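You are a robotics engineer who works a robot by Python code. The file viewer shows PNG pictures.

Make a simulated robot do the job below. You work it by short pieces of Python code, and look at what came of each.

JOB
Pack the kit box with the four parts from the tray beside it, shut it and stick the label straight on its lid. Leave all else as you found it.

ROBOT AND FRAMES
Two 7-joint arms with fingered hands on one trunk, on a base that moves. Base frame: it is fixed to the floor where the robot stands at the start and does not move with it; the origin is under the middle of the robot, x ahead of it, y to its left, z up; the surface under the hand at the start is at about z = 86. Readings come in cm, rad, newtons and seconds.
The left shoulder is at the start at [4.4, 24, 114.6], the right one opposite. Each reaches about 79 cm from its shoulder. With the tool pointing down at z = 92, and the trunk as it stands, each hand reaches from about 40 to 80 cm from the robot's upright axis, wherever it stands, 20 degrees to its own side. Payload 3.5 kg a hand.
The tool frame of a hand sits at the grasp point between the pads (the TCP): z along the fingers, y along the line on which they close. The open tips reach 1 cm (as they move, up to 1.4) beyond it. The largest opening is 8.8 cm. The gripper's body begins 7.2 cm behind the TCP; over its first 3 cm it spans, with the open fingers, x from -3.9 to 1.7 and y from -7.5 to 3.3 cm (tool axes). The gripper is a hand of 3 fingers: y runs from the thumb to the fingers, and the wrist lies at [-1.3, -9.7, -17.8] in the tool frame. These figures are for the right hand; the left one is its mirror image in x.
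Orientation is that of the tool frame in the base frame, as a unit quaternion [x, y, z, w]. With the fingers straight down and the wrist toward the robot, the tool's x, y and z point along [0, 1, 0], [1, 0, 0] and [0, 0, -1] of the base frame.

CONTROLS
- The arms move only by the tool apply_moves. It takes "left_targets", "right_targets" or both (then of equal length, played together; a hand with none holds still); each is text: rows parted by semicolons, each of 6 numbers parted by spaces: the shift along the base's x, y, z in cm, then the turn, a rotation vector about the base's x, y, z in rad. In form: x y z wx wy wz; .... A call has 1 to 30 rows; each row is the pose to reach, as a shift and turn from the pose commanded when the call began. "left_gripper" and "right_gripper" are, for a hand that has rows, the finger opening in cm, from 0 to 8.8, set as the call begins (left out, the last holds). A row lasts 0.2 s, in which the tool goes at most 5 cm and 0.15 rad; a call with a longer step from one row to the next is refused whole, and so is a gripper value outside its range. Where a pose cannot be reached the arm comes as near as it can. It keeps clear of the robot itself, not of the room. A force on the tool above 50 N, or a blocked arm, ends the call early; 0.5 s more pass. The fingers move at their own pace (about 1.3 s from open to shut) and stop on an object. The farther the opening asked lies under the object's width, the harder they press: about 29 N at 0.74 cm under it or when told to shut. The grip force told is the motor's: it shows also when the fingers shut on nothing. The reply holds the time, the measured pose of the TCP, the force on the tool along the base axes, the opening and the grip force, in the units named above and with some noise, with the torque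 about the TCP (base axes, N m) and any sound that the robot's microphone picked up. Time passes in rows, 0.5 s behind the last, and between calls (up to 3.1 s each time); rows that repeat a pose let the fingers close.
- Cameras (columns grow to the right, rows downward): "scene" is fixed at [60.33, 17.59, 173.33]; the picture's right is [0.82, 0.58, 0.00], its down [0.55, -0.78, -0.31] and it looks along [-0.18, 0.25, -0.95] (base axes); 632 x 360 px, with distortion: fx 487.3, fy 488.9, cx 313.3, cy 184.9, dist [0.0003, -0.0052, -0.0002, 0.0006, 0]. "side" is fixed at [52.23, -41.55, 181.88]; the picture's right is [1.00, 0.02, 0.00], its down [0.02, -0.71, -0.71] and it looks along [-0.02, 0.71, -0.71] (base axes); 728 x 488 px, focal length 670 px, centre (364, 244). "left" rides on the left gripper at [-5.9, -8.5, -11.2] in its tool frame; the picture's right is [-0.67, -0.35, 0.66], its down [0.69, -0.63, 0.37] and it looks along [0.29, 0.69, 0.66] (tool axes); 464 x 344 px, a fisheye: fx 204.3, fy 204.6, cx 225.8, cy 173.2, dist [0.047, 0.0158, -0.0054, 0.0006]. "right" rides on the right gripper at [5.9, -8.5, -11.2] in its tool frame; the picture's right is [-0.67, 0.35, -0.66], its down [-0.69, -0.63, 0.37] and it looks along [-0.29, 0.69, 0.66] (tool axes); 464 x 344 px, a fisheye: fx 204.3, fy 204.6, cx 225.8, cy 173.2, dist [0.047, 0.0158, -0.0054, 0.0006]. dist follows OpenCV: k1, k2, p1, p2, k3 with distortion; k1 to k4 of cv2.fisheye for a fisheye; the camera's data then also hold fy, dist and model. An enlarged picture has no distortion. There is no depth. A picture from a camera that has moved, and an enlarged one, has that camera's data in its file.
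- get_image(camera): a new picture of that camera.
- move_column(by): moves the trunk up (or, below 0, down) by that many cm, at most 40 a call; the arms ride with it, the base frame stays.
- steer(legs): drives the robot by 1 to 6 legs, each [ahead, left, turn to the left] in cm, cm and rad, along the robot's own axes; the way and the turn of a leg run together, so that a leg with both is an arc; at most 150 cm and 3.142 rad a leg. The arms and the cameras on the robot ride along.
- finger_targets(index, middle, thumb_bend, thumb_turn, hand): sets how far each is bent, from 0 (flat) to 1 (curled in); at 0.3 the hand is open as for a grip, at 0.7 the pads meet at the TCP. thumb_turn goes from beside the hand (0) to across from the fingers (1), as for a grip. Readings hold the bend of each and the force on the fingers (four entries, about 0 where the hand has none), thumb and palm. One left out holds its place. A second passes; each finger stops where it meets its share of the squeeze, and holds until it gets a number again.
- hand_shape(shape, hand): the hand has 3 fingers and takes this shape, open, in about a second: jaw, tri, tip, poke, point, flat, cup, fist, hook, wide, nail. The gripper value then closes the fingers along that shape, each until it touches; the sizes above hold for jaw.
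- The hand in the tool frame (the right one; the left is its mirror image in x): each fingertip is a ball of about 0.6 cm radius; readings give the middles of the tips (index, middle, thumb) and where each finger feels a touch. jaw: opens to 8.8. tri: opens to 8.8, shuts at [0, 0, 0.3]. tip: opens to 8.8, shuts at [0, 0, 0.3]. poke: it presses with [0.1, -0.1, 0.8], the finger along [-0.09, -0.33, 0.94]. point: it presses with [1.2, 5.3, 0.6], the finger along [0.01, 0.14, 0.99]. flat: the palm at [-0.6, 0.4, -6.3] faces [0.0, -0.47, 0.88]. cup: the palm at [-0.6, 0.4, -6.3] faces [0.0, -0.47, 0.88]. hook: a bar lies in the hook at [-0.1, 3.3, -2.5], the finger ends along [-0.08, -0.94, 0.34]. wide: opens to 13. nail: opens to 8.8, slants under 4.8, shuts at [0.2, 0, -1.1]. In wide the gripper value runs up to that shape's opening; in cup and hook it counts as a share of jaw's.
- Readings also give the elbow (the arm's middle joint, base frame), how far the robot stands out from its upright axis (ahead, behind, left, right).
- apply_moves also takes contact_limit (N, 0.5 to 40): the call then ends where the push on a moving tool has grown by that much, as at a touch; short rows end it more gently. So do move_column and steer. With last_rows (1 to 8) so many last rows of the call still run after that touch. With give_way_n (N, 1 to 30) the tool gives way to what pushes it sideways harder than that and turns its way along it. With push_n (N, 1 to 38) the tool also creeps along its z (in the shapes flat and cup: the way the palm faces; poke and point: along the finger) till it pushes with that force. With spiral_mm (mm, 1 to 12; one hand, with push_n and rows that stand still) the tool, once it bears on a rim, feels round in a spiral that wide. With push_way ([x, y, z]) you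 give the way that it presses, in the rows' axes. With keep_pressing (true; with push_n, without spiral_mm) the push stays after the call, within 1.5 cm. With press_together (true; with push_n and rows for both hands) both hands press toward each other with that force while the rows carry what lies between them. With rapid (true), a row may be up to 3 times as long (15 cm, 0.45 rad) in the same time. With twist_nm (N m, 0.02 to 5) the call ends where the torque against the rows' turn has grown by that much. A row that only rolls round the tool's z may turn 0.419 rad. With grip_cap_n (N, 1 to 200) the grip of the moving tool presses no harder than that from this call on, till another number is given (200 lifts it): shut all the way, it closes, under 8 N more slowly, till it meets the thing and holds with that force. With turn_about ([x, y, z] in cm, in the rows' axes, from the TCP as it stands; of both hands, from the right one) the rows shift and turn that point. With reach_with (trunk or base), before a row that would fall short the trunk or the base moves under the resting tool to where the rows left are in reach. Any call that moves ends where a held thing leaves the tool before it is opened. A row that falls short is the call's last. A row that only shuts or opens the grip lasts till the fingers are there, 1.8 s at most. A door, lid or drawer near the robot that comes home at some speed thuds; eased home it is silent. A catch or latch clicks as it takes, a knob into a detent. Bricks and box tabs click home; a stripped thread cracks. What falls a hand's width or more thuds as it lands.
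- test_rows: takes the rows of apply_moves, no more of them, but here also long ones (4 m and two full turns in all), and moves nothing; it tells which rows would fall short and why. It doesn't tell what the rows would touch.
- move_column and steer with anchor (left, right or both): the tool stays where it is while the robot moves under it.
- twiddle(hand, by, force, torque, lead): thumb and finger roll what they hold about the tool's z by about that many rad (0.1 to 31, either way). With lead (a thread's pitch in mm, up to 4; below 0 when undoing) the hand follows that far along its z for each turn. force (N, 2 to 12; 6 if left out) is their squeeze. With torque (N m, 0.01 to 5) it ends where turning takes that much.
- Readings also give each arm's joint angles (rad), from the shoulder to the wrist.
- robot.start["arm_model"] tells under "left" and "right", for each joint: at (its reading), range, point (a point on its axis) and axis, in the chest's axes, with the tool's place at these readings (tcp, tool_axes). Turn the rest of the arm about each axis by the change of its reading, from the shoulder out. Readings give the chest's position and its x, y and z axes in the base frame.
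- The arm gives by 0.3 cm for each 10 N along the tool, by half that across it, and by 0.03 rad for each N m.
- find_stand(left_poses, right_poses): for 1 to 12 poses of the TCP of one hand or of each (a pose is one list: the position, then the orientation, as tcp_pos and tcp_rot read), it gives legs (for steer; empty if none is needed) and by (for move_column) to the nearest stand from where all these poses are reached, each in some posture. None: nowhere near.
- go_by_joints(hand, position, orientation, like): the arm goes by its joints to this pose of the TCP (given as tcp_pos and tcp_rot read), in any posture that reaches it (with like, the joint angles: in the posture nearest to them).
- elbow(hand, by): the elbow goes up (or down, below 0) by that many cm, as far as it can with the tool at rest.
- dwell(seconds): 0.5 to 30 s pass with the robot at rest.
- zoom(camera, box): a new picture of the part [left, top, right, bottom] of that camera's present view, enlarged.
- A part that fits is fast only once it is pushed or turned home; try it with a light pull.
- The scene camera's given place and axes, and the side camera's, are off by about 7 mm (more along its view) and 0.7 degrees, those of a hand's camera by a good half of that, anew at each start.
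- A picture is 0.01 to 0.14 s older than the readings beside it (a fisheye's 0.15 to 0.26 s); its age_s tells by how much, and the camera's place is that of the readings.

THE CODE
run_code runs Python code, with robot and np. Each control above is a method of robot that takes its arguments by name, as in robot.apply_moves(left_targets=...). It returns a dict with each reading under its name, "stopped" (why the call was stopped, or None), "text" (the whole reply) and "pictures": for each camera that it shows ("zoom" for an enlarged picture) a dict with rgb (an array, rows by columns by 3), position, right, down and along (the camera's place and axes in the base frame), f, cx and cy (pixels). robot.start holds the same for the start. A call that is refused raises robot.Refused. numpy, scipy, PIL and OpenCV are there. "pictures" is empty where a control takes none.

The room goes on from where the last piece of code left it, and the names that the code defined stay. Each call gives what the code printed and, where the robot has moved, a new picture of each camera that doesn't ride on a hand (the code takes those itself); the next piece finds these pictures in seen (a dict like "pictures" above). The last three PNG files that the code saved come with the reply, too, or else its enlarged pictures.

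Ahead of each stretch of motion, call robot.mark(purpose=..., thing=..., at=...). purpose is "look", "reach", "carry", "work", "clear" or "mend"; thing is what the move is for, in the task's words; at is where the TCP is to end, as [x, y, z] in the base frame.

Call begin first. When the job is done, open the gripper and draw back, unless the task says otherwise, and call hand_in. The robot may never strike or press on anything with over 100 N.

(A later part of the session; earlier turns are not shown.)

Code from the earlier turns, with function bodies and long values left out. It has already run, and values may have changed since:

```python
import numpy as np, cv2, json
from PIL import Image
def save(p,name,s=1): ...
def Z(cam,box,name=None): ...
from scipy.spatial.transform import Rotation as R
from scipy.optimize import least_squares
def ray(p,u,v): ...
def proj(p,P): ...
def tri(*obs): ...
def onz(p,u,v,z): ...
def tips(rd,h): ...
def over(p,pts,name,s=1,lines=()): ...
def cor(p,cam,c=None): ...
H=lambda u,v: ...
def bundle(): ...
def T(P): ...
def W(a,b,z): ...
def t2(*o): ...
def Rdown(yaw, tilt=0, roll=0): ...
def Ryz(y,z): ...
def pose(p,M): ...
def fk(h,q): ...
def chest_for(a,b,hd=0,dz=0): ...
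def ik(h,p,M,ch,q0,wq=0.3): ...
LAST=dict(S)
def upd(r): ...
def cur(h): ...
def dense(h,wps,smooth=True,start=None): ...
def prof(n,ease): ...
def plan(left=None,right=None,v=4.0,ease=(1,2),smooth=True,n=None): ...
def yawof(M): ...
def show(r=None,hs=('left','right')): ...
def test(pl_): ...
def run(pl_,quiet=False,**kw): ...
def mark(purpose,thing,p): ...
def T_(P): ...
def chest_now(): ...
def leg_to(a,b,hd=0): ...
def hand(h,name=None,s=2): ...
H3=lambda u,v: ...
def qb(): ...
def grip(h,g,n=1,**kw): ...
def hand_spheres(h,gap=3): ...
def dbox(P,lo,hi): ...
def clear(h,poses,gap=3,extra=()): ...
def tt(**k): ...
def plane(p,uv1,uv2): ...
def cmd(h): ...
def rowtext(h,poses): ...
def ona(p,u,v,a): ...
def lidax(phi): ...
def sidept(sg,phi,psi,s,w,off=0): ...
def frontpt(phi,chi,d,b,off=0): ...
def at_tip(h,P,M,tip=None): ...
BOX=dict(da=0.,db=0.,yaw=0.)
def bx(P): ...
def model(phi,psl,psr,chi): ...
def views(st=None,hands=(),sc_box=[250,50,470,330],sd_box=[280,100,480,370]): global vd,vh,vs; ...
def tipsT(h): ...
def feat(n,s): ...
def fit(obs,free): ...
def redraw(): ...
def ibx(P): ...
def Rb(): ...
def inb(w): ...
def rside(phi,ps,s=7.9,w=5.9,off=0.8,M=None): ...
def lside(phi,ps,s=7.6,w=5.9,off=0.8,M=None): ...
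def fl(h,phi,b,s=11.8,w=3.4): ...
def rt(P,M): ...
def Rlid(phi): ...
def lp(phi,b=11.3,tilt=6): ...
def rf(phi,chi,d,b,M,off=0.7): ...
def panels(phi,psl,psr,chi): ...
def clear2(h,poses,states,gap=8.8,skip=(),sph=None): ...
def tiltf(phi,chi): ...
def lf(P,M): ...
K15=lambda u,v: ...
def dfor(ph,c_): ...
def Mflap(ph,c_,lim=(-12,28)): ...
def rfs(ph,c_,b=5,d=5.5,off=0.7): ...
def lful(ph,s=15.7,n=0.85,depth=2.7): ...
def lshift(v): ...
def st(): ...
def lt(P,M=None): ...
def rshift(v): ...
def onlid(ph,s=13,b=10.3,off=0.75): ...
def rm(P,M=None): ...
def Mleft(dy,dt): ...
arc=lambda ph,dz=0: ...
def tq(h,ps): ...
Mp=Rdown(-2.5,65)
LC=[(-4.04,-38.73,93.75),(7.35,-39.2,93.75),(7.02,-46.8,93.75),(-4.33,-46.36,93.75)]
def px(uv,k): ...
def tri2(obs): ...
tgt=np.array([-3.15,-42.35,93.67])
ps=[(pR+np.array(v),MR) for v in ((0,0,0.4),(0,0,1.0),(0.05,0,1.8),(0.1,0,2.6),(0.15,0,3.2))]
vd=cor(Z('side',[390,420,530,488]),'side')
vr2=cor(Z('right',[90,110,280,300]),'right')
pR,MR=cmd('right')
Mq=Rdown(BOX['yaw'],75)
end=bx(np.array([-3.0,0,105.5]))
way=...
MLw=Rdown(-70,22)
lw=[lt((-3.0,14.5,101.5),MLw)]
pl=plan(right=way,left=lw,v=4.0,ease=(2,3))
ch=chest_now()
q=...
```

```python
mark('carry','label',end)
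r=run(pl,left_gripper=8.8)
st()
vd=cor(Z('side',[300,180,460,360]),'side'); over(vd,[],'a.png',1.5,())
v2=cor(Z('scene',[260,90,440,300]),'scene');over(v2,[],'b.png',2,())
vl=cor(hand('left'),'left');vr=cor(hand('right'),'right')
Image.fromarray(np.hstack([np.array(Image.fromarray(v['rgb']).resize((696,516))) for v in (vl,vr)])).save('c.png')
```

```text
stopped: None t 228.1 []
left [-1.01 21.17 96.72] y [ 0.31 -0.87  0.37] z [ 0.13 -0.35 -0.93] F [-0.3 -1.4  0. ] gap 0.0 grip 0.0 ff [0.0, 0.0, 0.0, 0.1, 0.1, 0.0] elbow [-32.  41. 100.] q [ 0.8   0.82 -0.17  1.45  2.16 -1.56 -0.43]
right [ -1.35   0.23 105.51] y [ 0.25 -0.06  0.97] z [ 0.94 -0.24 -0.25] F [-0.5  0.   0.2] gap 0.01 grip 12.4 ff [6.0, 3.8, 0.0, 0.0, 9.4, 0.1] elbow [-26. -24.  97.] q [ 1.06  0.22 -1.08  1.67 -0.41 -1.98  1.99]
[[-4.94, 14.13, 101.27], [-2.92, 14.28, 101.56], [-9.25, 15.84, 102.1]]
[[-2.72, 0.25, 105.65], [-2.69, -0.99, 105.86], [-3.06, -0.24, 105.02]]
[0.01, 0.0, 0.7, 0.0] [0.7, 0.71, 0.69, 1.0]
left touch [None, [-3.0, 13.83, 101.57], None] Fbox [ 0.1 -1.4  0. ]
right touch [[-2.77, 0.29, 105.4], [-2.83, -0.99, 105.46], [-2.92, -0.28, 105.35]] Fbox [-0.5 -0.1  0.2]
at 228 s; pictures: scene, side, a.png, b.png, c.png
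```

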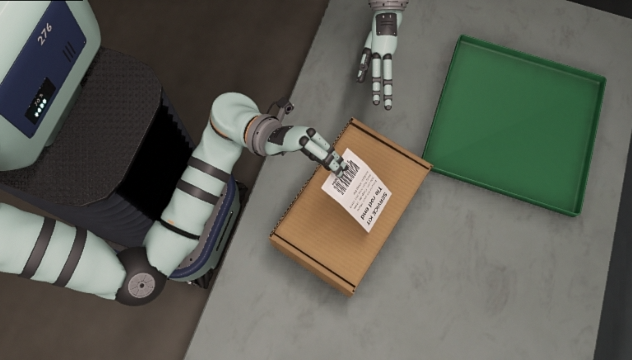

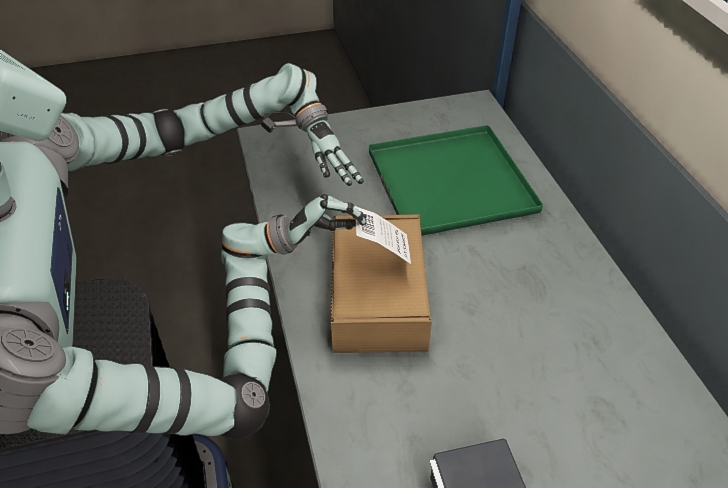

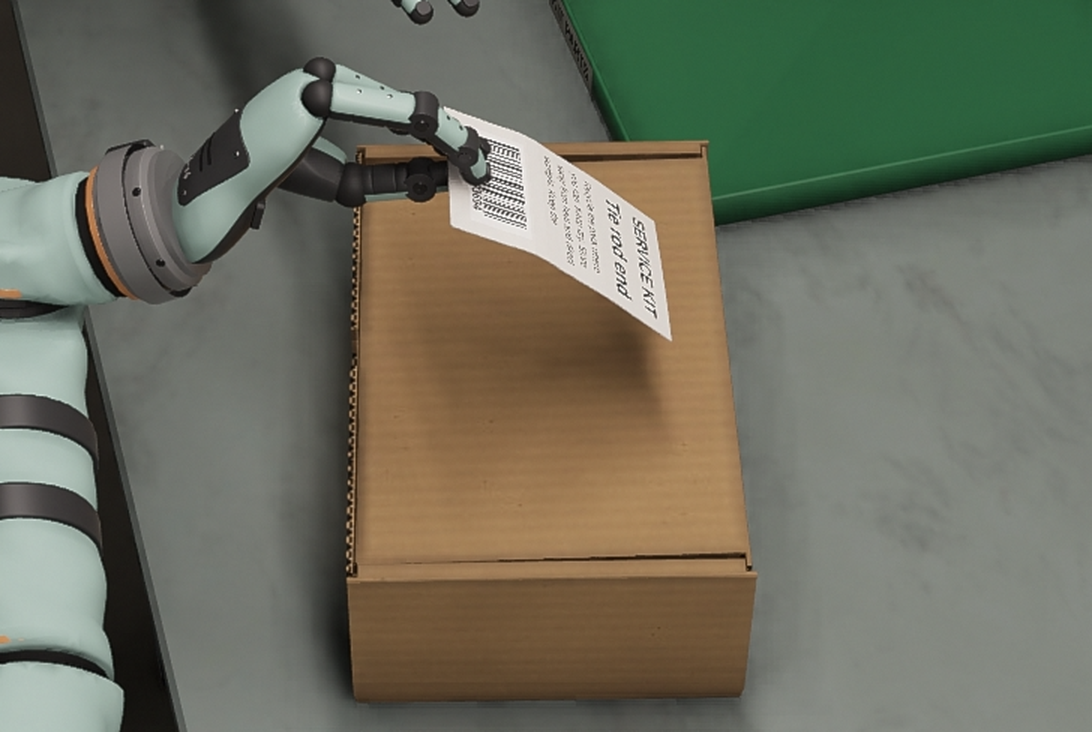

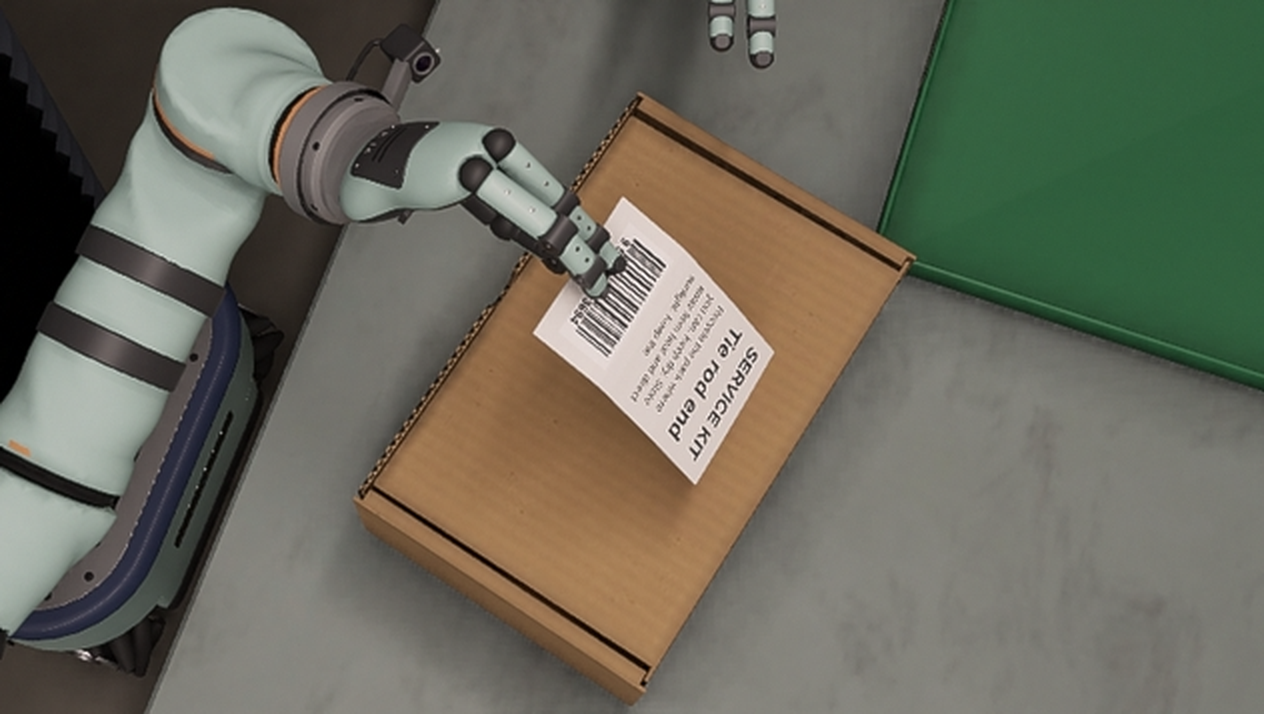

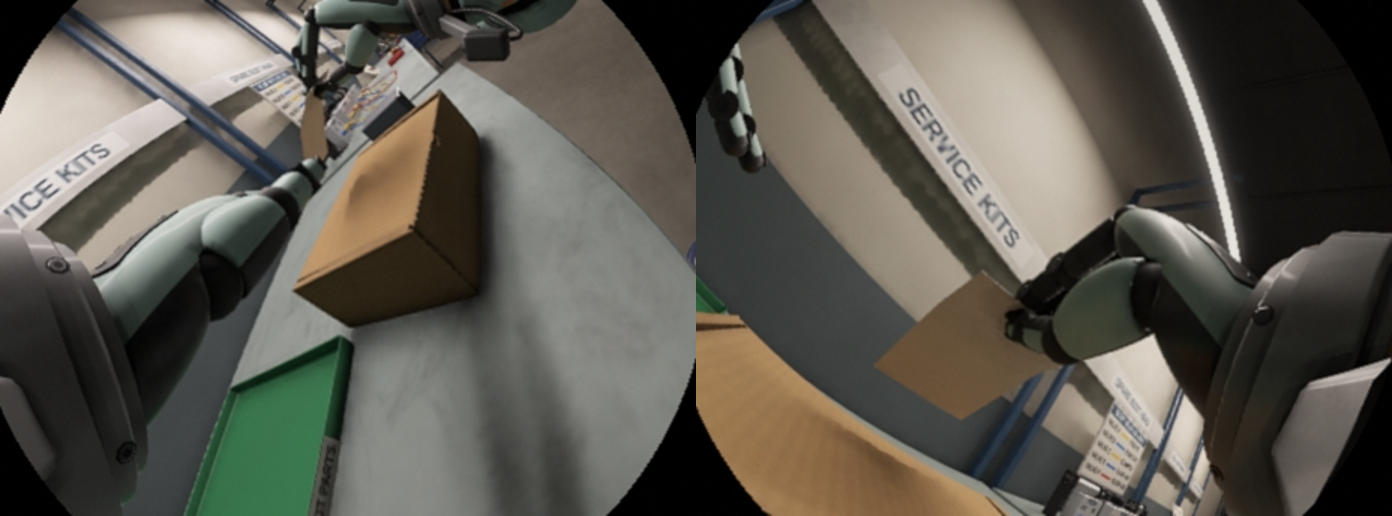

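```python
v2=cor(Z('scene',[305,135,405,245]),'scene');over(v2,[],'b.png',2,())
vd=cor(Z('side',[335,200,425,270]),'side'); over(vd,[],'a.png',1.5,())
vr=cor(Z('right',[100,160,260,300]),'right'); over(vr,[],'c.png',2,())
```

```text
at 228 s; pictures: b.png, a.png, c.png
```

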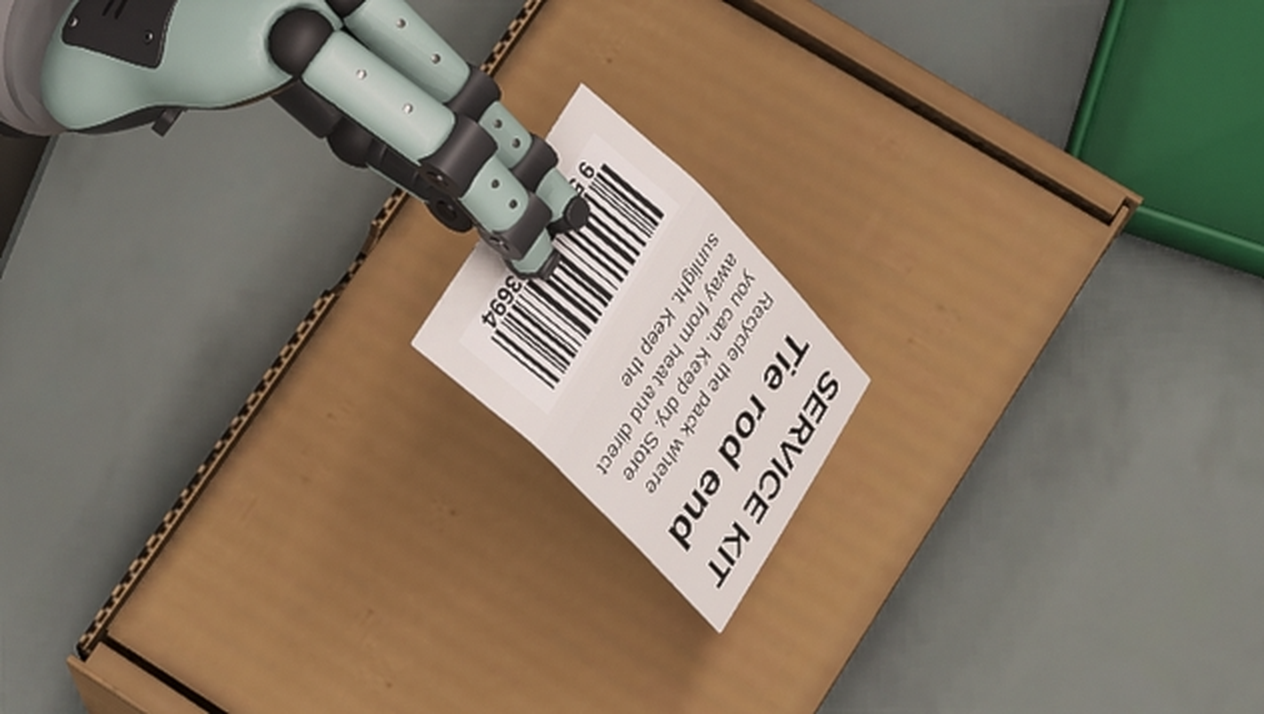

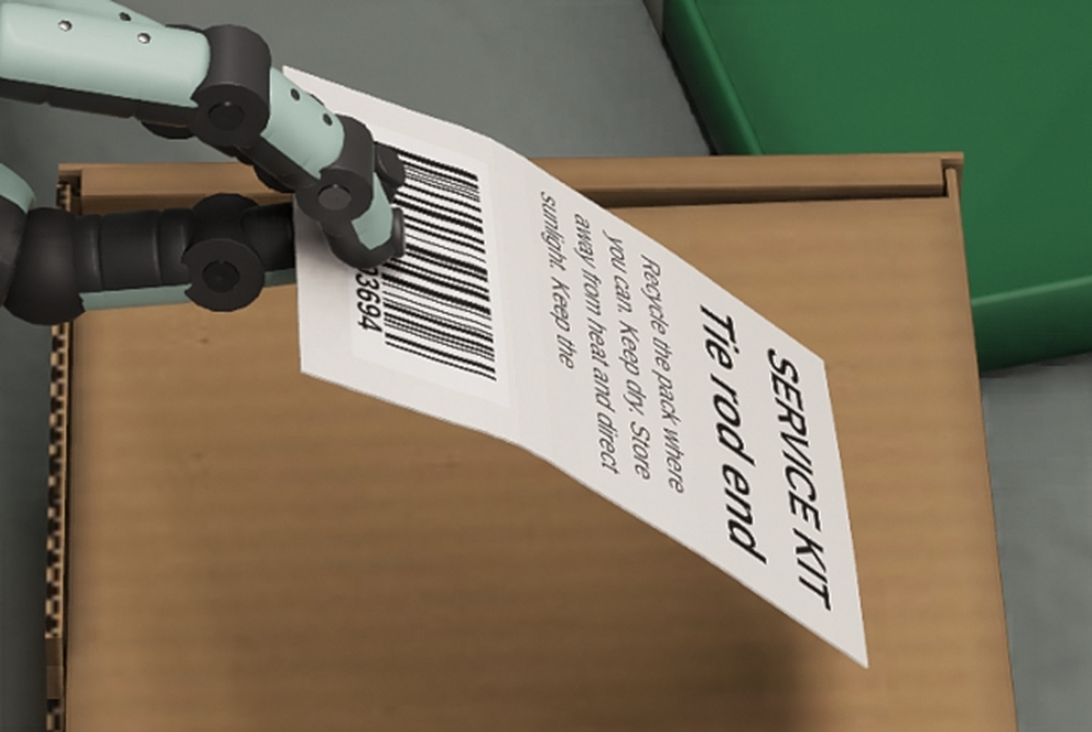

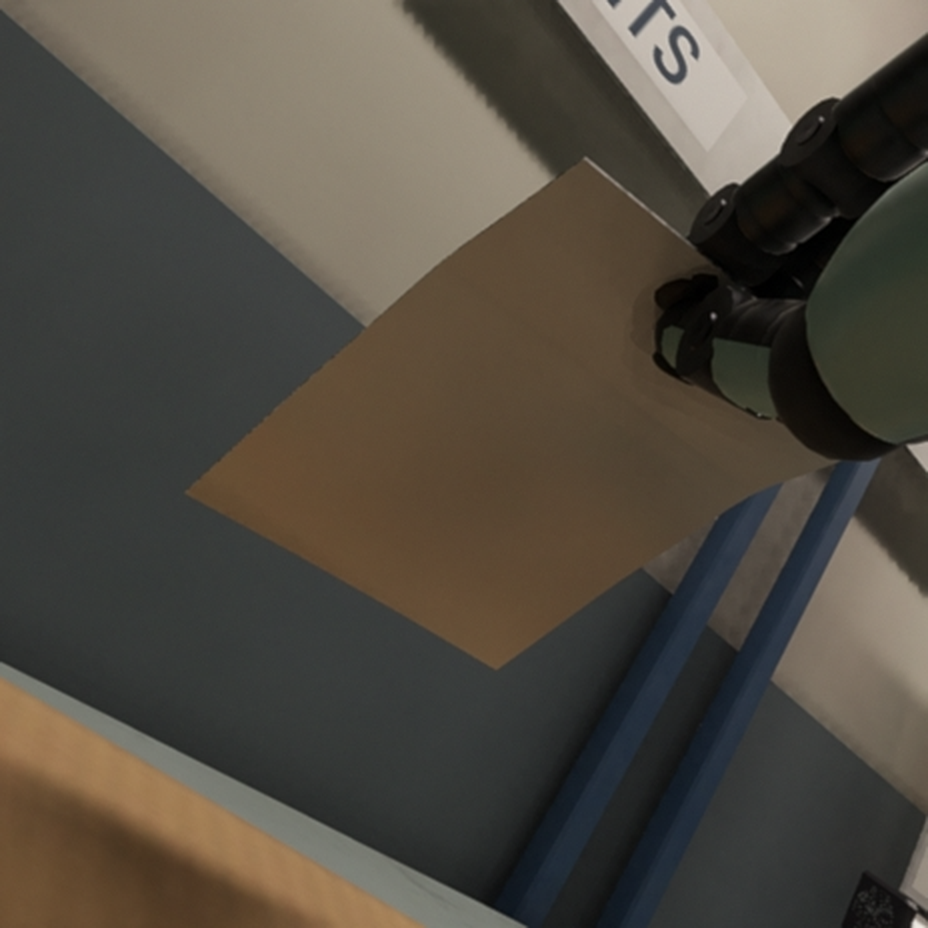

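```python
def tri3(obs,x0=(0,0,100)):
    f=lambda x: np.concatenate([proj(p,W(*x))-px(uv,k) for p,k,uv in obs])
    r=least_squares(f,np.array(x0,float));return r.x,r.fun.round(1)
LB={}
for n,s,d,h in (('NL',(582,83),(283,66),(586,157)),('NR',(411,344),(301,372),None),('FL',(871,380),(824,360),(185,492)),('FR',(720,633),(868,667),(497,670)),('KL',(703,186),(496,140),None),('KR',(533,443),(525,445),None)):
    X,res=tri3([(v2,2,s),(vd,1.5,d)]);LB[n]=X
    out=[n,ibx(X).round(2),res]
    if h: X2,res2=tri3([(v2,2,s),(vd,1.5,d),(vr,2,h)]);out+=[ibx(X2).round(2),res2]
    print(*out)
def ang(u): return np.degrees(np.arctan2(-u[0],u[1])),np.degrees(np.arcsin(u[2]/np.linalg.norm(u))),np.linalg.norm(u)
for a,b in(('NL','NR'),('KL','KR'),('FL','FR')): print(a,b,np.round(ang(ibx(LB[a])-ibx(LB[b])),2))
# lid edges in the same pictures
for nm,p,k,uvs,z in (('back edge scene',v2,2,[(1124,232),(816,712)],94.75),('back edge side',vd,1.5,[(962,200),(1017,730)],94.75),('left wall outer scene',v2,2,[(802,0),(1142,199)],94.7),('left wall side',vd,1.5,[(59,163),(963,152)],94.7)):
    P=[ibx(T_(onz(p,*px(uv,k),z))) for uv in uvs];d=P[0]-P[1];print(nm,np.round(P,2).tolist(),np.degrees(np.arctan2(d[1],d[0])).round(2))
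```

```text
NL [ -3.98   3.26 105.63] [-0. -0.  0.  0.] [ -3.97   3.2  105.63] [-0.6  1.2  0.3  1.9 -0.3 -3.1]
NR [ -3.7   -4.27 106.08] [-0.1 -0.1  0.1  0. ]
FL [ 5.05  3.17 98.93] [-0.1 -0.1  0.   0. ] [ 5.05  3.13 98.95] [-0.5  0.4  0.   0.5 -0.4 -1.2]
FR [ 5.33 -4.37 99.4 ] [-0.1 -0.1  0.1  0. ] [ 5.32 -4.43 99.48] [-0.7  0.5  0.1 -0.5 -0.3  0.2]
KL [ -0.52   3.32 103.91] [ 0.  0. -0. -0.]
KR [ -0.26  -4.27 104.45] [ 1.7  1.7 -1.2 -0.3]
NL NR [ 2.15 -3.43  7.55]
KL KR [ 1.93 -4.07  7.61]
FL FR [ 2.11 -3.57  7.55]
back edge scene [[8.37, 11.77, 94.75], [8.31, -3.61, 94.75]] 89.78
back edge side [[8.18, 11.54, 94.75], [8.21, -1.51, 94.75]] 90.12
left wall outer scene [[-2.11, 12.7, 94.7], [8.31, 12.86, 94.7]] -179.11
left wall side [[-8.23, 12.82, 94.7], [8.29, 12.88, 94.7]] -179.8
at 228 s; pictures: none, as the robot has not moved
```

```python
pR,MR=cmd('right');pc,Mc=cur('right');pL,ML=cmd('left');p0,M0=cur('left')
TL=(np.array(tipsT('left'))-p0)@M0;FTm2=TL[1].copy();print(TL.round(2))
u=(LB['NL']-LB['NR'])+(LB['FL']-LB['FR']);u/=np.linalg.norm(u)
want=Rb()@np.array([-np.sin(np.radians(0.15)),1,0]);want/=np.linalg.norm(want)
ax=np.cross(u,want);Rc=R.from_rotvec(ax/np.linalg.norm(ax)*np.arcsin(np.linalg.norm(ax))).as_matrix();print(np.degrees(R.from_matrix(Rc).as_rotvec()).round(2))
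Mq2=Rc@MR
rel=Rc@((LB['FL']+LB['FR'])/2-pR);reln=Rc@((LB['NL']+LB['NR'])/2-pR);print('rel far',(Rb().T@rel).round(2),'near',(Rb().T@reln).round(2))
hov=bx(np.array([5.9,0,95.4]))-rel;print(ibx(hov))
for yaw,tilt,roll in((-85,12,0),(-85,12,-6),(-85,12,6),(-80,15,0),(-80,15,6)):
    M=Rdown(yaw,tilt,roll);w=lt((4.9,0.8,95.2),M)
    print(yaw,tilt,roll,[ibx(w[0]+M@t_).round(2).tolist() for t_ in TL],tq('left',[lt((3,9,100),M),w,lt((4.9,-3,94.3),M),lt((-3,-3,94.3),M)]))
```

```text
[[-0.87  7.96 -1.72]
 [ 0.88  9.02 -1.6 ]
 [-3.45  4.71 -3.93]]
[ 3.39 -0.88 -1.98]
rel far [ 8.18 -0.4  -6.33] near [-0.84 -0.4   0.36]
[ -2.28410509   0.40173789 101.73045443]
-85 12 0 [[2.89, 1.21, 95.1], [4.9, 0.8, 95.2], [-0.76, 3.77, 96.58]] every row is in reach
-85 12 -6 [[2.9, 1.25, 95.28], [4.9, 0.8, 95.2], [-0.54, 3.95, 97.01]] every row is in reach
-85 12 6 [[2.9, 1.17, 94.92], [4.9, 0.8, 95.2], [-0.94, 3.6, 96.13]] every row is in reach
-80 15 0 [[2.86, 1.02, 95.04], [4.9, 0.8, 95.2], [-1.03, 3.32, 96.33]] every row is in reach
-80 15 6 [[2.88, 0.98, 94.86], [4.9, 0.8, 95.2], [-1.18, 3.12, 95.88]] every row is in reach
at 228 s; pictures: scene, side
```

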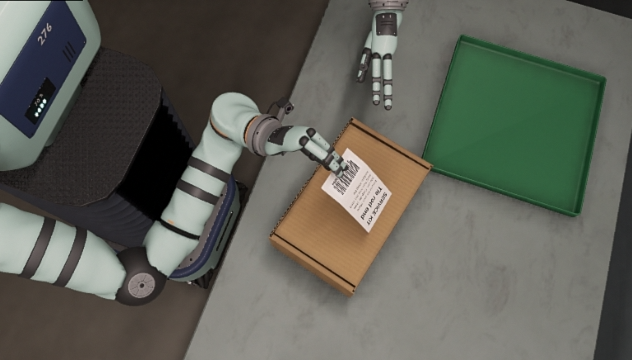

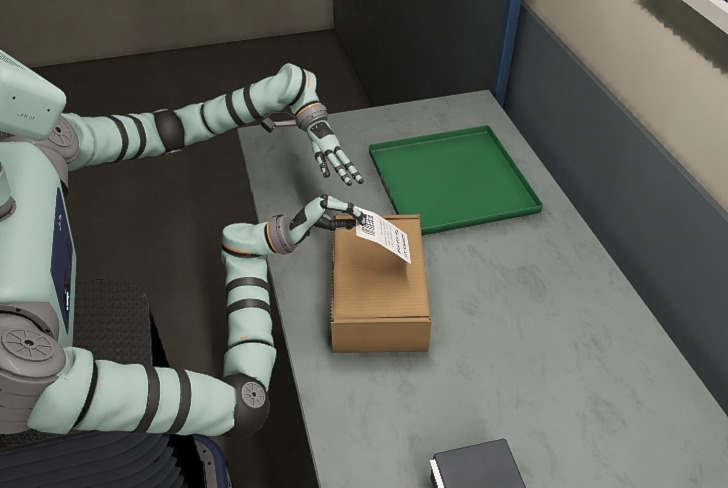

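```python
MP=Rdown(-85,15,-2)
pl=plan(right=[(hov,Mq2)],left=[lt((3.0,10.0,99.5),MP)],v=1.8,ease=(1,2));test(pl)
mark('carry','label',hov)
r=run(pl);st()
v2=cor(Z('scene',[305,140,405,250]),'scene');over(v2,[],'b.png',2,())
vd=cor(Z('side',[335,215,425,290]),'side'); over(vd,[],'a.png',1.5,())
vr=cor(Z('right',[80,150,260,320]),'right'); over(vr,[],'c.png',2,())
```

```text
{'left': 7, 'right': 7} every row is in reach
left fingertips at the last pose, as now bent (base frame): [[53.6, 50.3, 99.4], [55.7, 49.9, 99.5], [50.0, 52.8, 100.7]]
right fingertips at the last pose, as now bent (base frame): [[51.0, 40.6, 101.9], [51.1, 39.3, 102.0], [50.7, 40.2, 101.2]]
stopped: None t 230.0 []
left [ 5.36 16.7  95.48] y [ 0.09 -0.96  0.26] z [-0.01 -0.27 -0.96] F [ 0.4 -0.1 -0.5] gap 0.0 grip 0.0 ff [0.1, 0.1, 0.0, 0.1, 0.1, 0.0] elbow [-23.  32. 107.] q [ 1.25  0.59 -0.35  0.72  2.26 -1.9  -0.67]
right [ -0.47   0.71 101.58] y [ 0.23 -0.13  0.96] z [ 0.93 -0.26 -0.26] F [-0.6 -1.1 -0.8] gap 0.01 grip 12.2 ff [6.1, 3.7, 0.0, 0.0, 9.7, 0.1] elbow [-28. -22.  95.] q [ 1.01  0.14 -1.08  1.5  -0.5  -1.98  2.13]
[[0.98, 10.44, 99.28], [3.0, 10.04, 99.38], [-2.56, 13.14, 100.64]]
[[-1.97, 1.02, 101.76], [-2.0, -0.38, 101.8], [-2.29, 0.46, 100.93]]
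[0.01, 0.0, 0.7, 0.0] [0.7, 0.71, 0.69, 1.0]
left touch [None, [2.8, 9.63, 99.36], None] Fbox [ 0.4 -0.  -0.5]
right touch [[-2.01, 1.08, 101.27], [-2.17, -0.29, 101.5], [-2.15, 0.5, 101.3]] Fbox [-0.3 -1.2 -0.8]
at 230 s; pictures: scene, side, b.png, a.png, c.png
```

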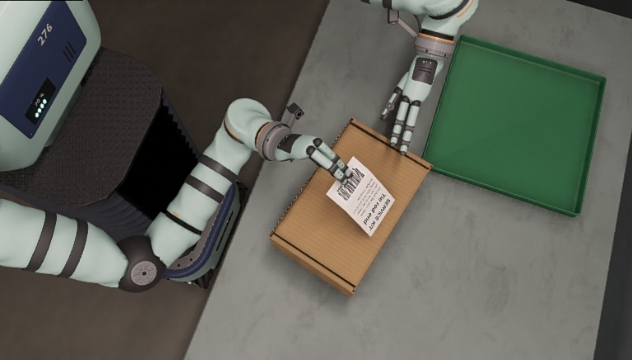

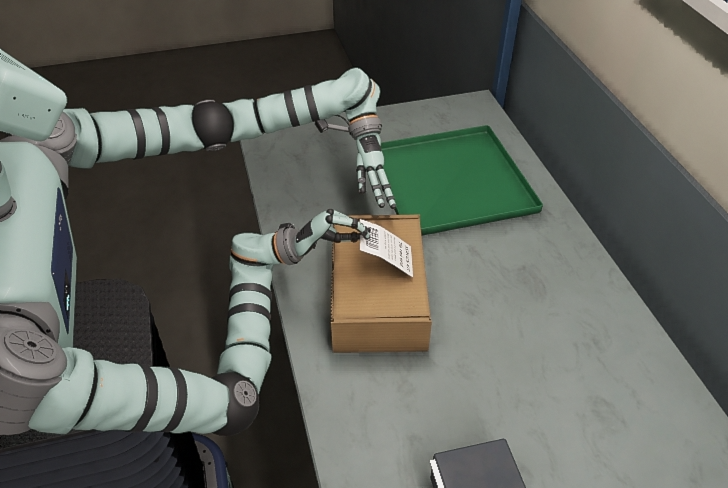

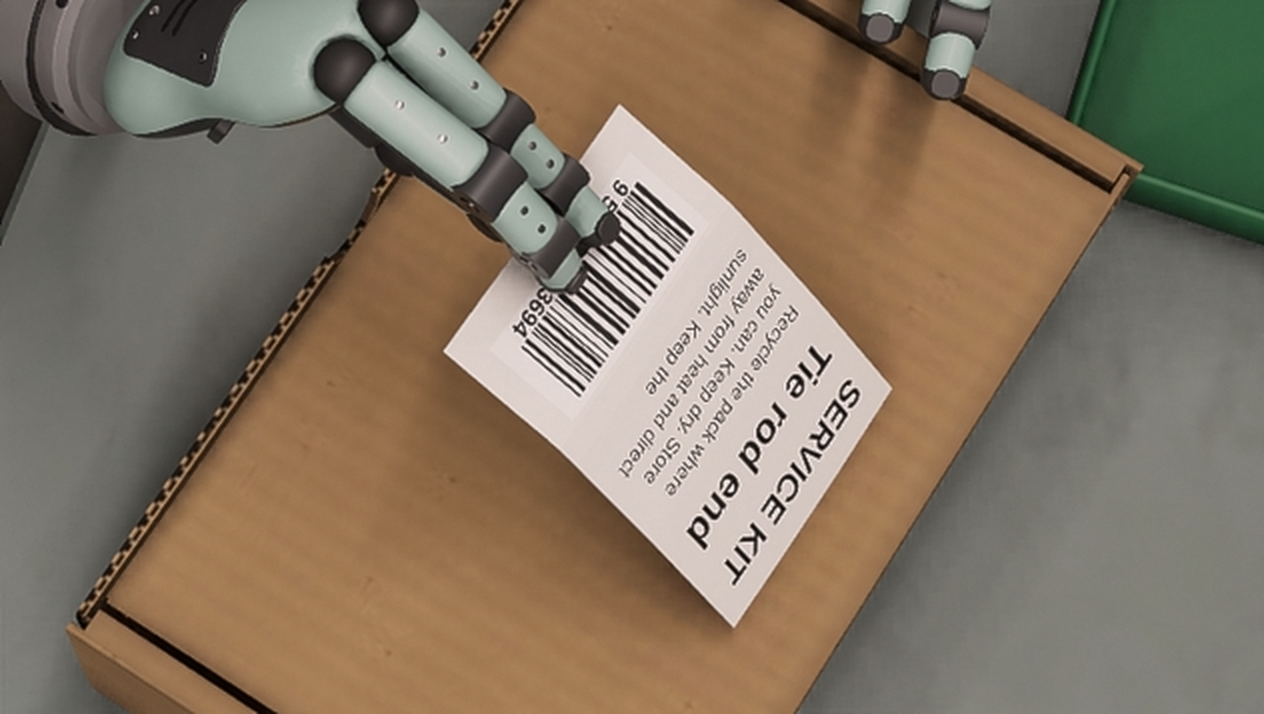

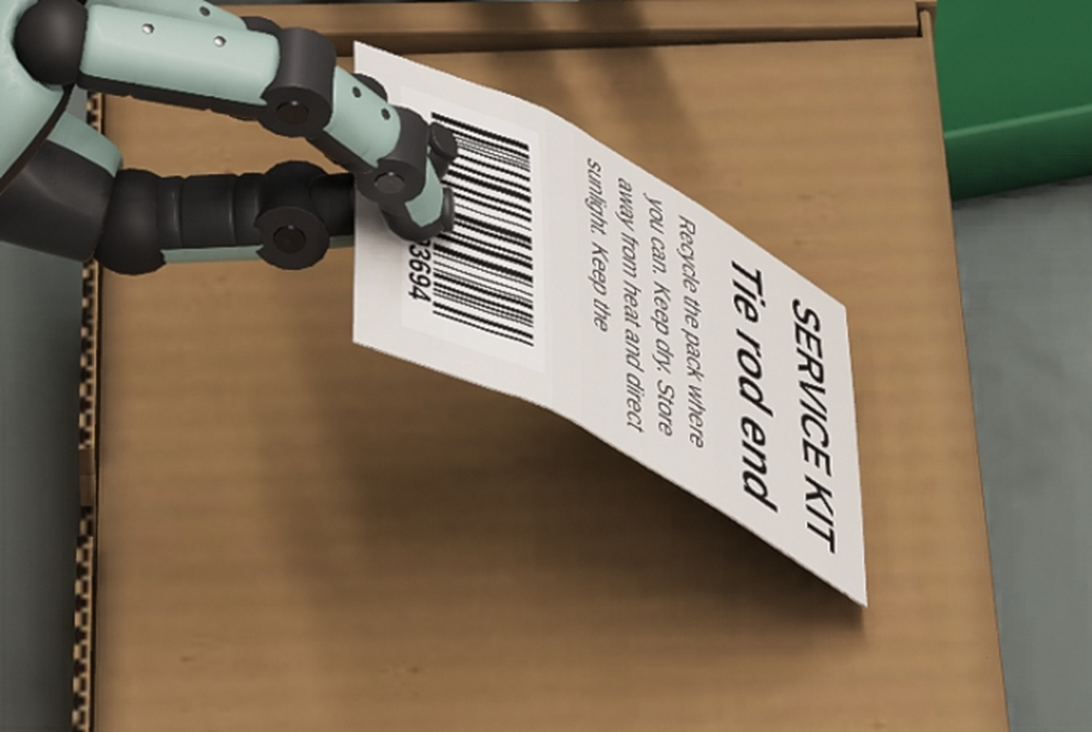

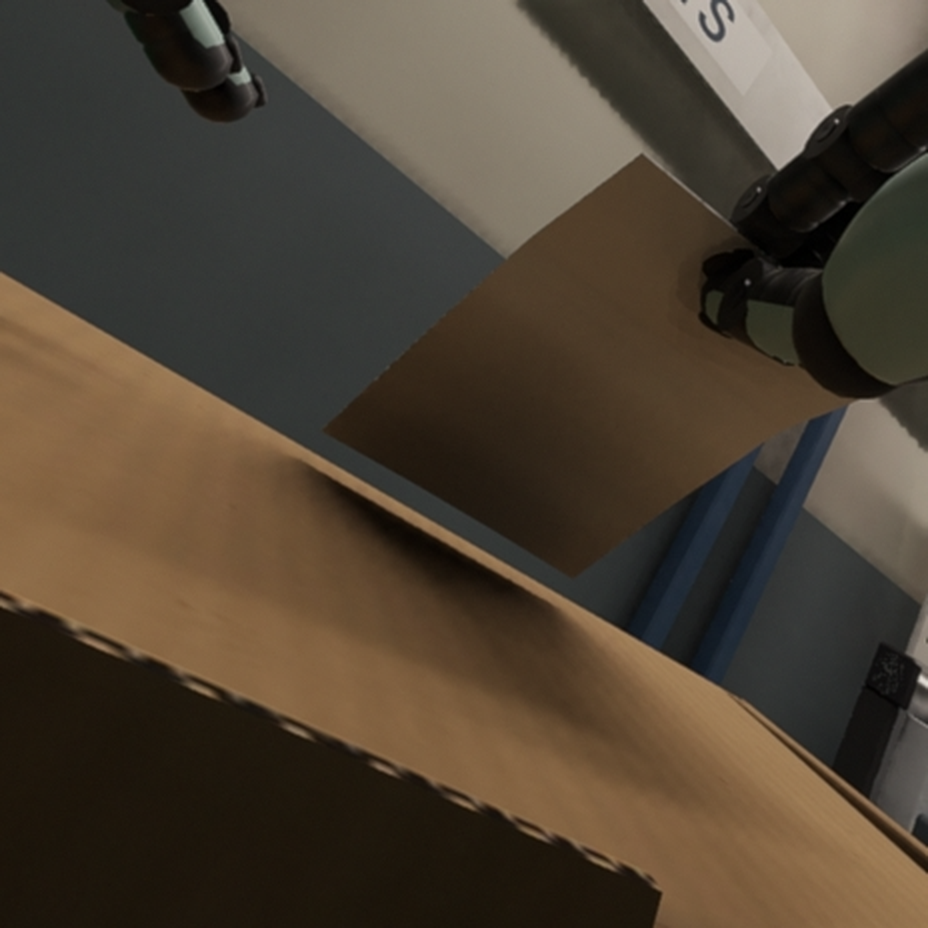

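```python
for n,s,d in (('NL',(620,104),(355,41)),('NR',(444,351),(353,342)),('FL',(892,388),(846,307)),('FR',(734,628),(867,607))):
    X,res=tri3([(v2,2,s),(vd,1.5,d)]);LB[n]=X;print(n,ibx(X).round(2),res)
for a,b in(('NL','NR'),('FL','FR')): print(a,b,np.round(ang(ibx(LB[a])-ibx(LB[b])),2))
pR,MR=cmd('right');print(ibx(pR))
for nm,p,k,uvs,z in (('back edge scene',v2,2,[(1124,200),(797,712)],94.75),('back edge side',vd,1.5,[(936,45),(1008,730)],94.75)):
    P=[ibx(T_(onz(p,*px(uv,k),z))) for uv in uvs];d=P[0]-P[1];print(nm,np.round(P,2).tolist(),np.degrees(np.arctan2(d[1],d[0])).round(2))
for nm,s,d in (('lid back-left',(1109,192),(920,38)),):
    print(nm,ibx(tri3([(v2,2,s),(vd,1.5,d)])[0]).round(2))
```

```text
NL [ -3.06   4.   101.95] [-0.1 -0.1  0.   0. ]
NR [ -3.14  -3.56 102.01] [ 0.  0. -0. -0.]
FL [ 5.98  3.79 95.27] [ 0.2  0.2 -0.1 -0. ]
FR [ 5.91 -3.79 95.39] [-0.1 -0.1  0.1  0. ]
NL NR [-0.62 -0.46  7.55]
FL FR [-0.57 -0.9   7.58]
[ -2.30704742   0.44641882 101.71394906]
back edge scene [[8.37, 11.76, 94.75], [8.33, -4.57, 94.75]] 89.87
back edge side [[8.21, 11.41, 94.75], [8.26, -6.15, 94.75]] 90.16
lid back-left [ 7.93 11.82 94.55]
at 230 s; pictures: scene, side
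```

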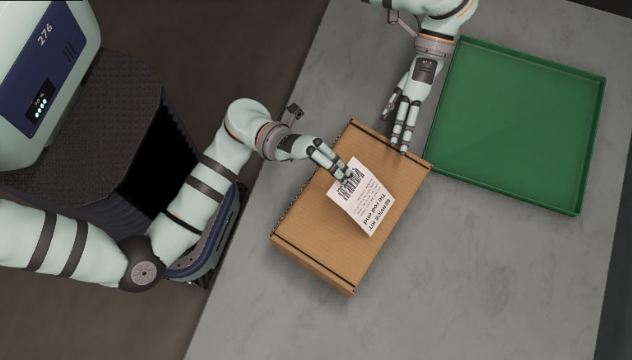

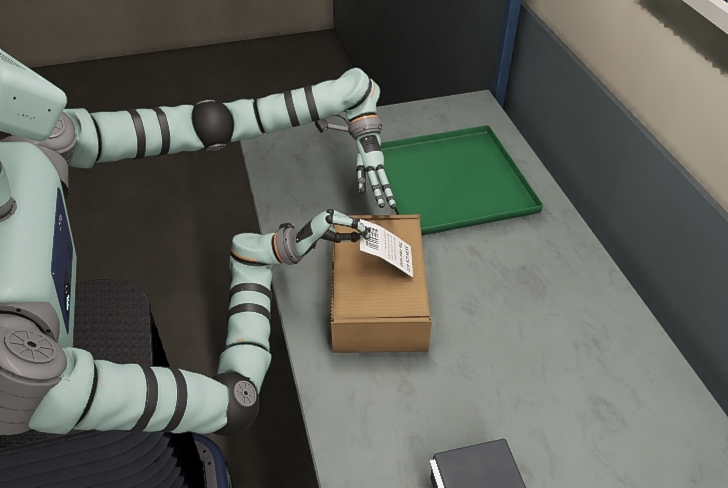

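```python
Rb_=Rb()
def Rbox(ax,deg): return Rb_@R.from_euler(ax,deg,degrees=True).as_matrix()@Rb_.T
M1=Rbox('z',0.7)@Rbox('x',0.6)@MR
b0=0.446-0.17
steps=[(-2.3,101.3,0),(-2.55,100.75,0),(-3.05,100.0,0),(-3.5,99.0,1),(-3.75,98.1,3),(-3.88,97.4,5.5),(-3.92,97.0,7.5)]
ps=[(bx(np.array([a,b0,z])),Rbox('y',t)@M1) for a,z,t in steps]
print(ps[-1][1][:,2],MR[:,2]);test({'right':ps})
mark('carry','label',ps[-1][0])
r=run({'right':ps});st()
v2=cor(Z('scene',[300,145,400,255]),'scene');over(v2,[],'b.png',2,())
vd=cor(Z('side',[330,220,425,295]),'side'); over(vd,[],'a.png',1.5,())
vl=cor(Z('left',[120,30,300,200]),'left'); over(vl,[],'c.png',2,())
```

```text
[ 0.89264262 -0.23838774 -0.38257081] [ 0.92950711 -0.2630319  -0.25851646]
{'right': 7} every row is in reach
right fingertips at the last pose, as now bent (base frame): [[49.4, 40.5, 97.1], [49.5, 39.1, 97.1], [49.0, 40.0, 96.4]]
stopped: None t 231.9 []
right [-1.96  0.89 97.06] y [ 0.35 -0.17  0.92] z [ 0.89 -0.24 -0.38] F [ 0.2 -0.4  0.4] gap 0.01 grip 12.5 ff [6.0, 3.6, 0.0, 0.0, 9.6, 0.1] elbow [-30. -22.  93.] q [ 0.92  0.11 -1.09  1.52 -0.45 -1.99  2.14]
[[0.98, 10.45, 99.29], [3.0, 10.05, 99.39], [-2.56, 13.15, 100.65]]
[[-3.44, 0.82, 97.2], [-3.44, -0.58, 97.23], [-3.85, 0.41, 96.58]]
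[0.01, 0.0, 0.7, 0.0] [0.71, 0.71, 0.69, 1.0]
left touch [None, [2.8, 9.64, 99.37], None] Fbox [ 0.3 -0.4 -1.6]
right touch [[-3.59, 0.89, 96.87], [-3.7, -0.63, 96.91], [-3.7, 0.31, 96.87]] Fbox [ 0.3 -0.3  0.4]
at 232 s; pictures: scene, side, b.png, a.png, c.png
```

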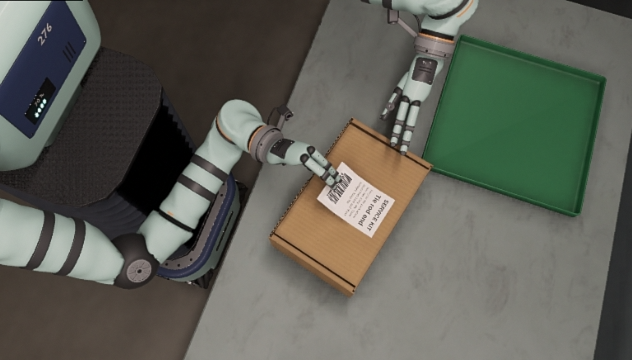

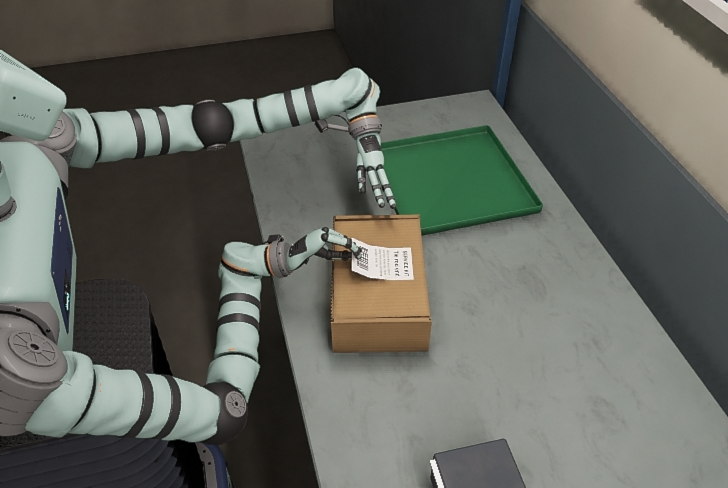

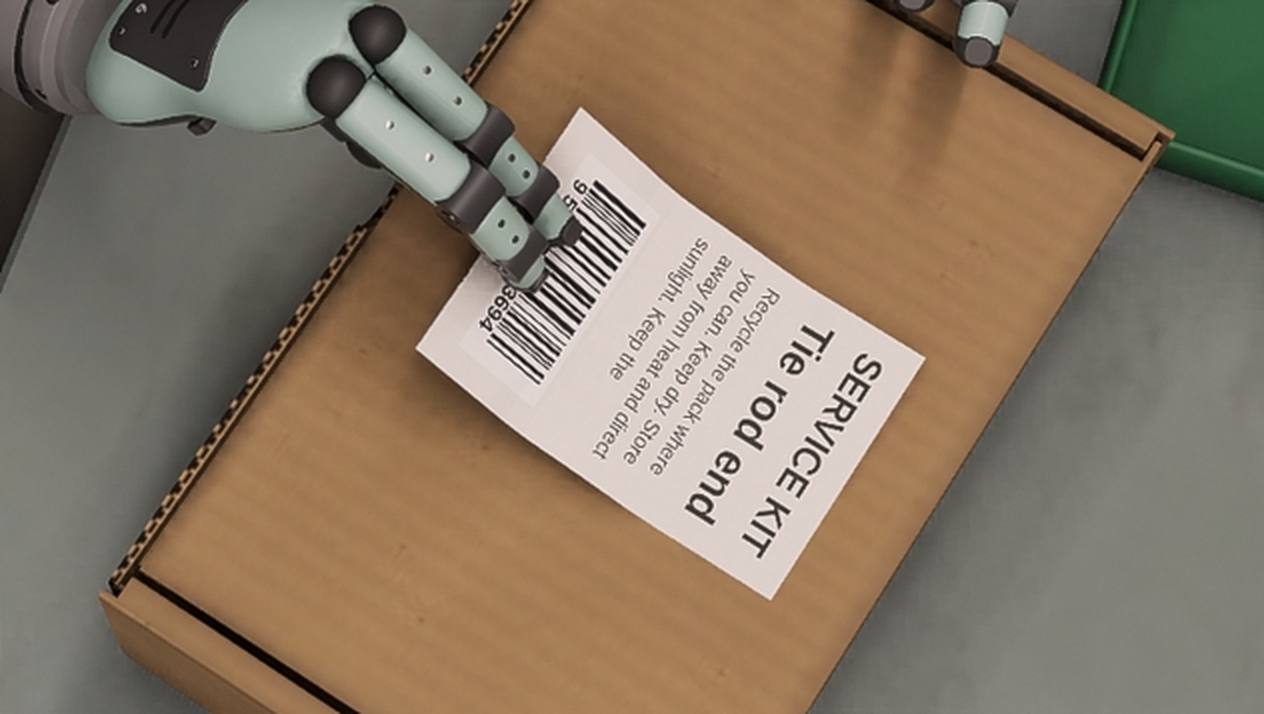

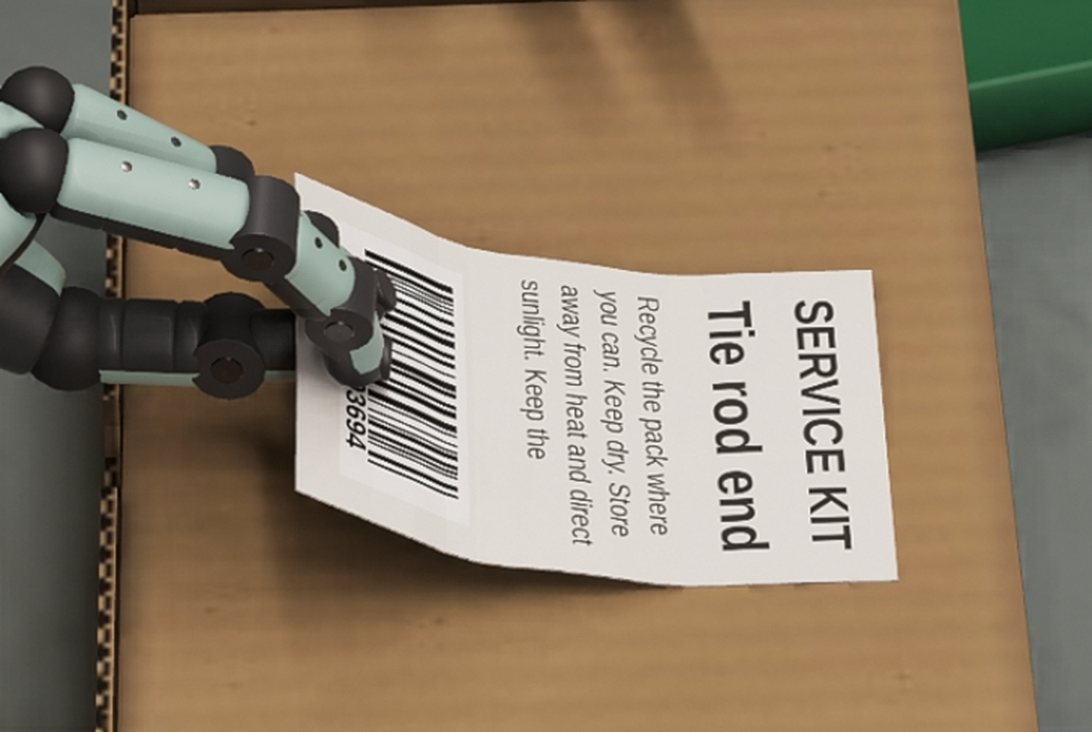

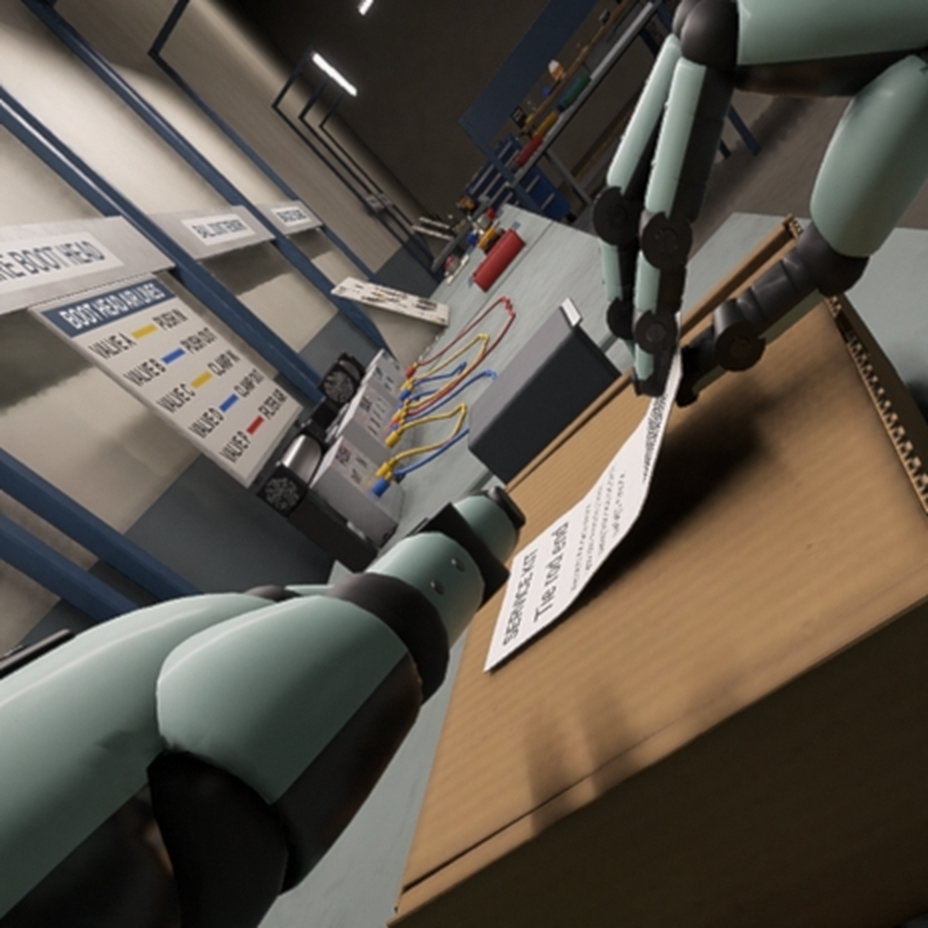

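```python
for n,s,d in (('NL',(581,107),(295,172)),('NR',(416,348),(295,490)),('FL',(926,358),(871,270)),('FR',(770,600),(898,580))):
    X,res=tri3([(v2,2,s),(vd,1.5,d)]);LB[n]=X;print(n,ibx(X).round(2),res)
for a,b in(('NL','NR'),('FL','FR')): print(a,b,np.round(ang(ibx(LB[a])-ibx(LB[b])),2))
```

```text
NL [-4.64  3.72 97.74] [-0.1 -0.1  0.1  0. ]
NR [-4.62 -3.83 97.38] [-0.1 -0.1  0.   0. ]
FL [ 6.02  3.9  94.84] [-0.1 -0.1  0.1  0. ]
FR [ 6.06 -3.68 94.68] [ 0.3  0.2 -0.2 -0. ]
NL NR [0.11 2.72 7.55]
FL FR [0.25 1.16 7.58]
at 232 s; pictures: none, as the robot has not moved
```

```python
MP=Rdown(-85,10,-3)
pL,ML=cmd('left')
way=[lt((4.7,3.0,98.3),MP),lt((5.1,0.4,96.8),MP),lt((5.1,0.2,95.8),MP)]
pl=plan(left=way,v=2.6,ease=(1,2));test(pl)
print([ibx(way[-1][0]+MP@t_).round(2).tolist() for t_ in TL])
mark('work','label',lt((5.1,0.2,94.8),MP)[0])
r=run(pl,quiet=True)
r=run({'left':[lt((5.1,0.2,z),MP) for z in (95.4,95.0,94.7,94.45,94.25)]},contact_limit=12);show(None,('right',));st()
v2=cor(Z('scene',[300,145,400,255]),'scene');over(v2,[],'b.png',2,())
vd=cor(Z('side',[330,220,425,295]),'side'); over(vd,[],'a.png',1.5,())
vr=cor(Z('right',[100,120,280,300]),'right'); over(vr,[],'c.png',2,())
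```

```text
{'left': 6} every row is in reach
left fingertips at the last pose, as now bent (base frame): [[56.0, 40.6, 95.9], [58.1, 40.2, 95.9], [52.5, 43.0, 97.5]]
[[3.09, 0.63, 95.83], [5.1, 0.2, 95.8], [-0.44, 3.2, 97.57]]
stopped: None t 235.0 []
left [ 5.03  6.98 91.43] y [ 0.08 -0.98  0.19] z [-0.03 -0.19 -0.98] F [0.  0.8 6. ] gap 0.0 grip 0.0 ff [1.6, 5.2, 0.0, 0.0, 0.0, 0.0] elbow [-22.  26. 105.] q [ 1.26  0.42 -0.44  0.74  2.05 -1.7  -0.67]
right [-2.    0.87 97.04] y [ 0.35 -0.16  0.92] z [ 0.89 -0.24 -0.38] F [ 0.   0.4 -0.2] gap 0.01 grip 11.6 ff [5.6, 4.2, 0.0, 0.0, 9.6, 0.1] elbow [-30. -22.  93.] q [ 0.92  0.11 -1.09  1.52 -0.45 -1.99  2.14]
[[3.02, 0.73, 94.97], [5.17, 0.22, 94.85], [-0.31, 3.31, 96.33]]
[[-3.47, 0.79, 97.18], [-3.4, -0.66, 97.22], [-3.88, 0.38, 96.56]]
[0.0, 0.0, 0.7, 0.0] [0.71, 0.71, 0.69, 1.0]
left touch [[3.14, 0.65, 94.54], [5.21, 0.26, 94.57], None] Fbox [-0.2  0.8  6. ]
right touch [[-3.69, 0.85, 96.87], [-3.69, -0.53, 96.94], [-3.72, 0.4, 96.9]] Fbox [-0.1  0.4 -0.2]
at 235 s; pictures: scene, side, b.png, a.png, c.png
```

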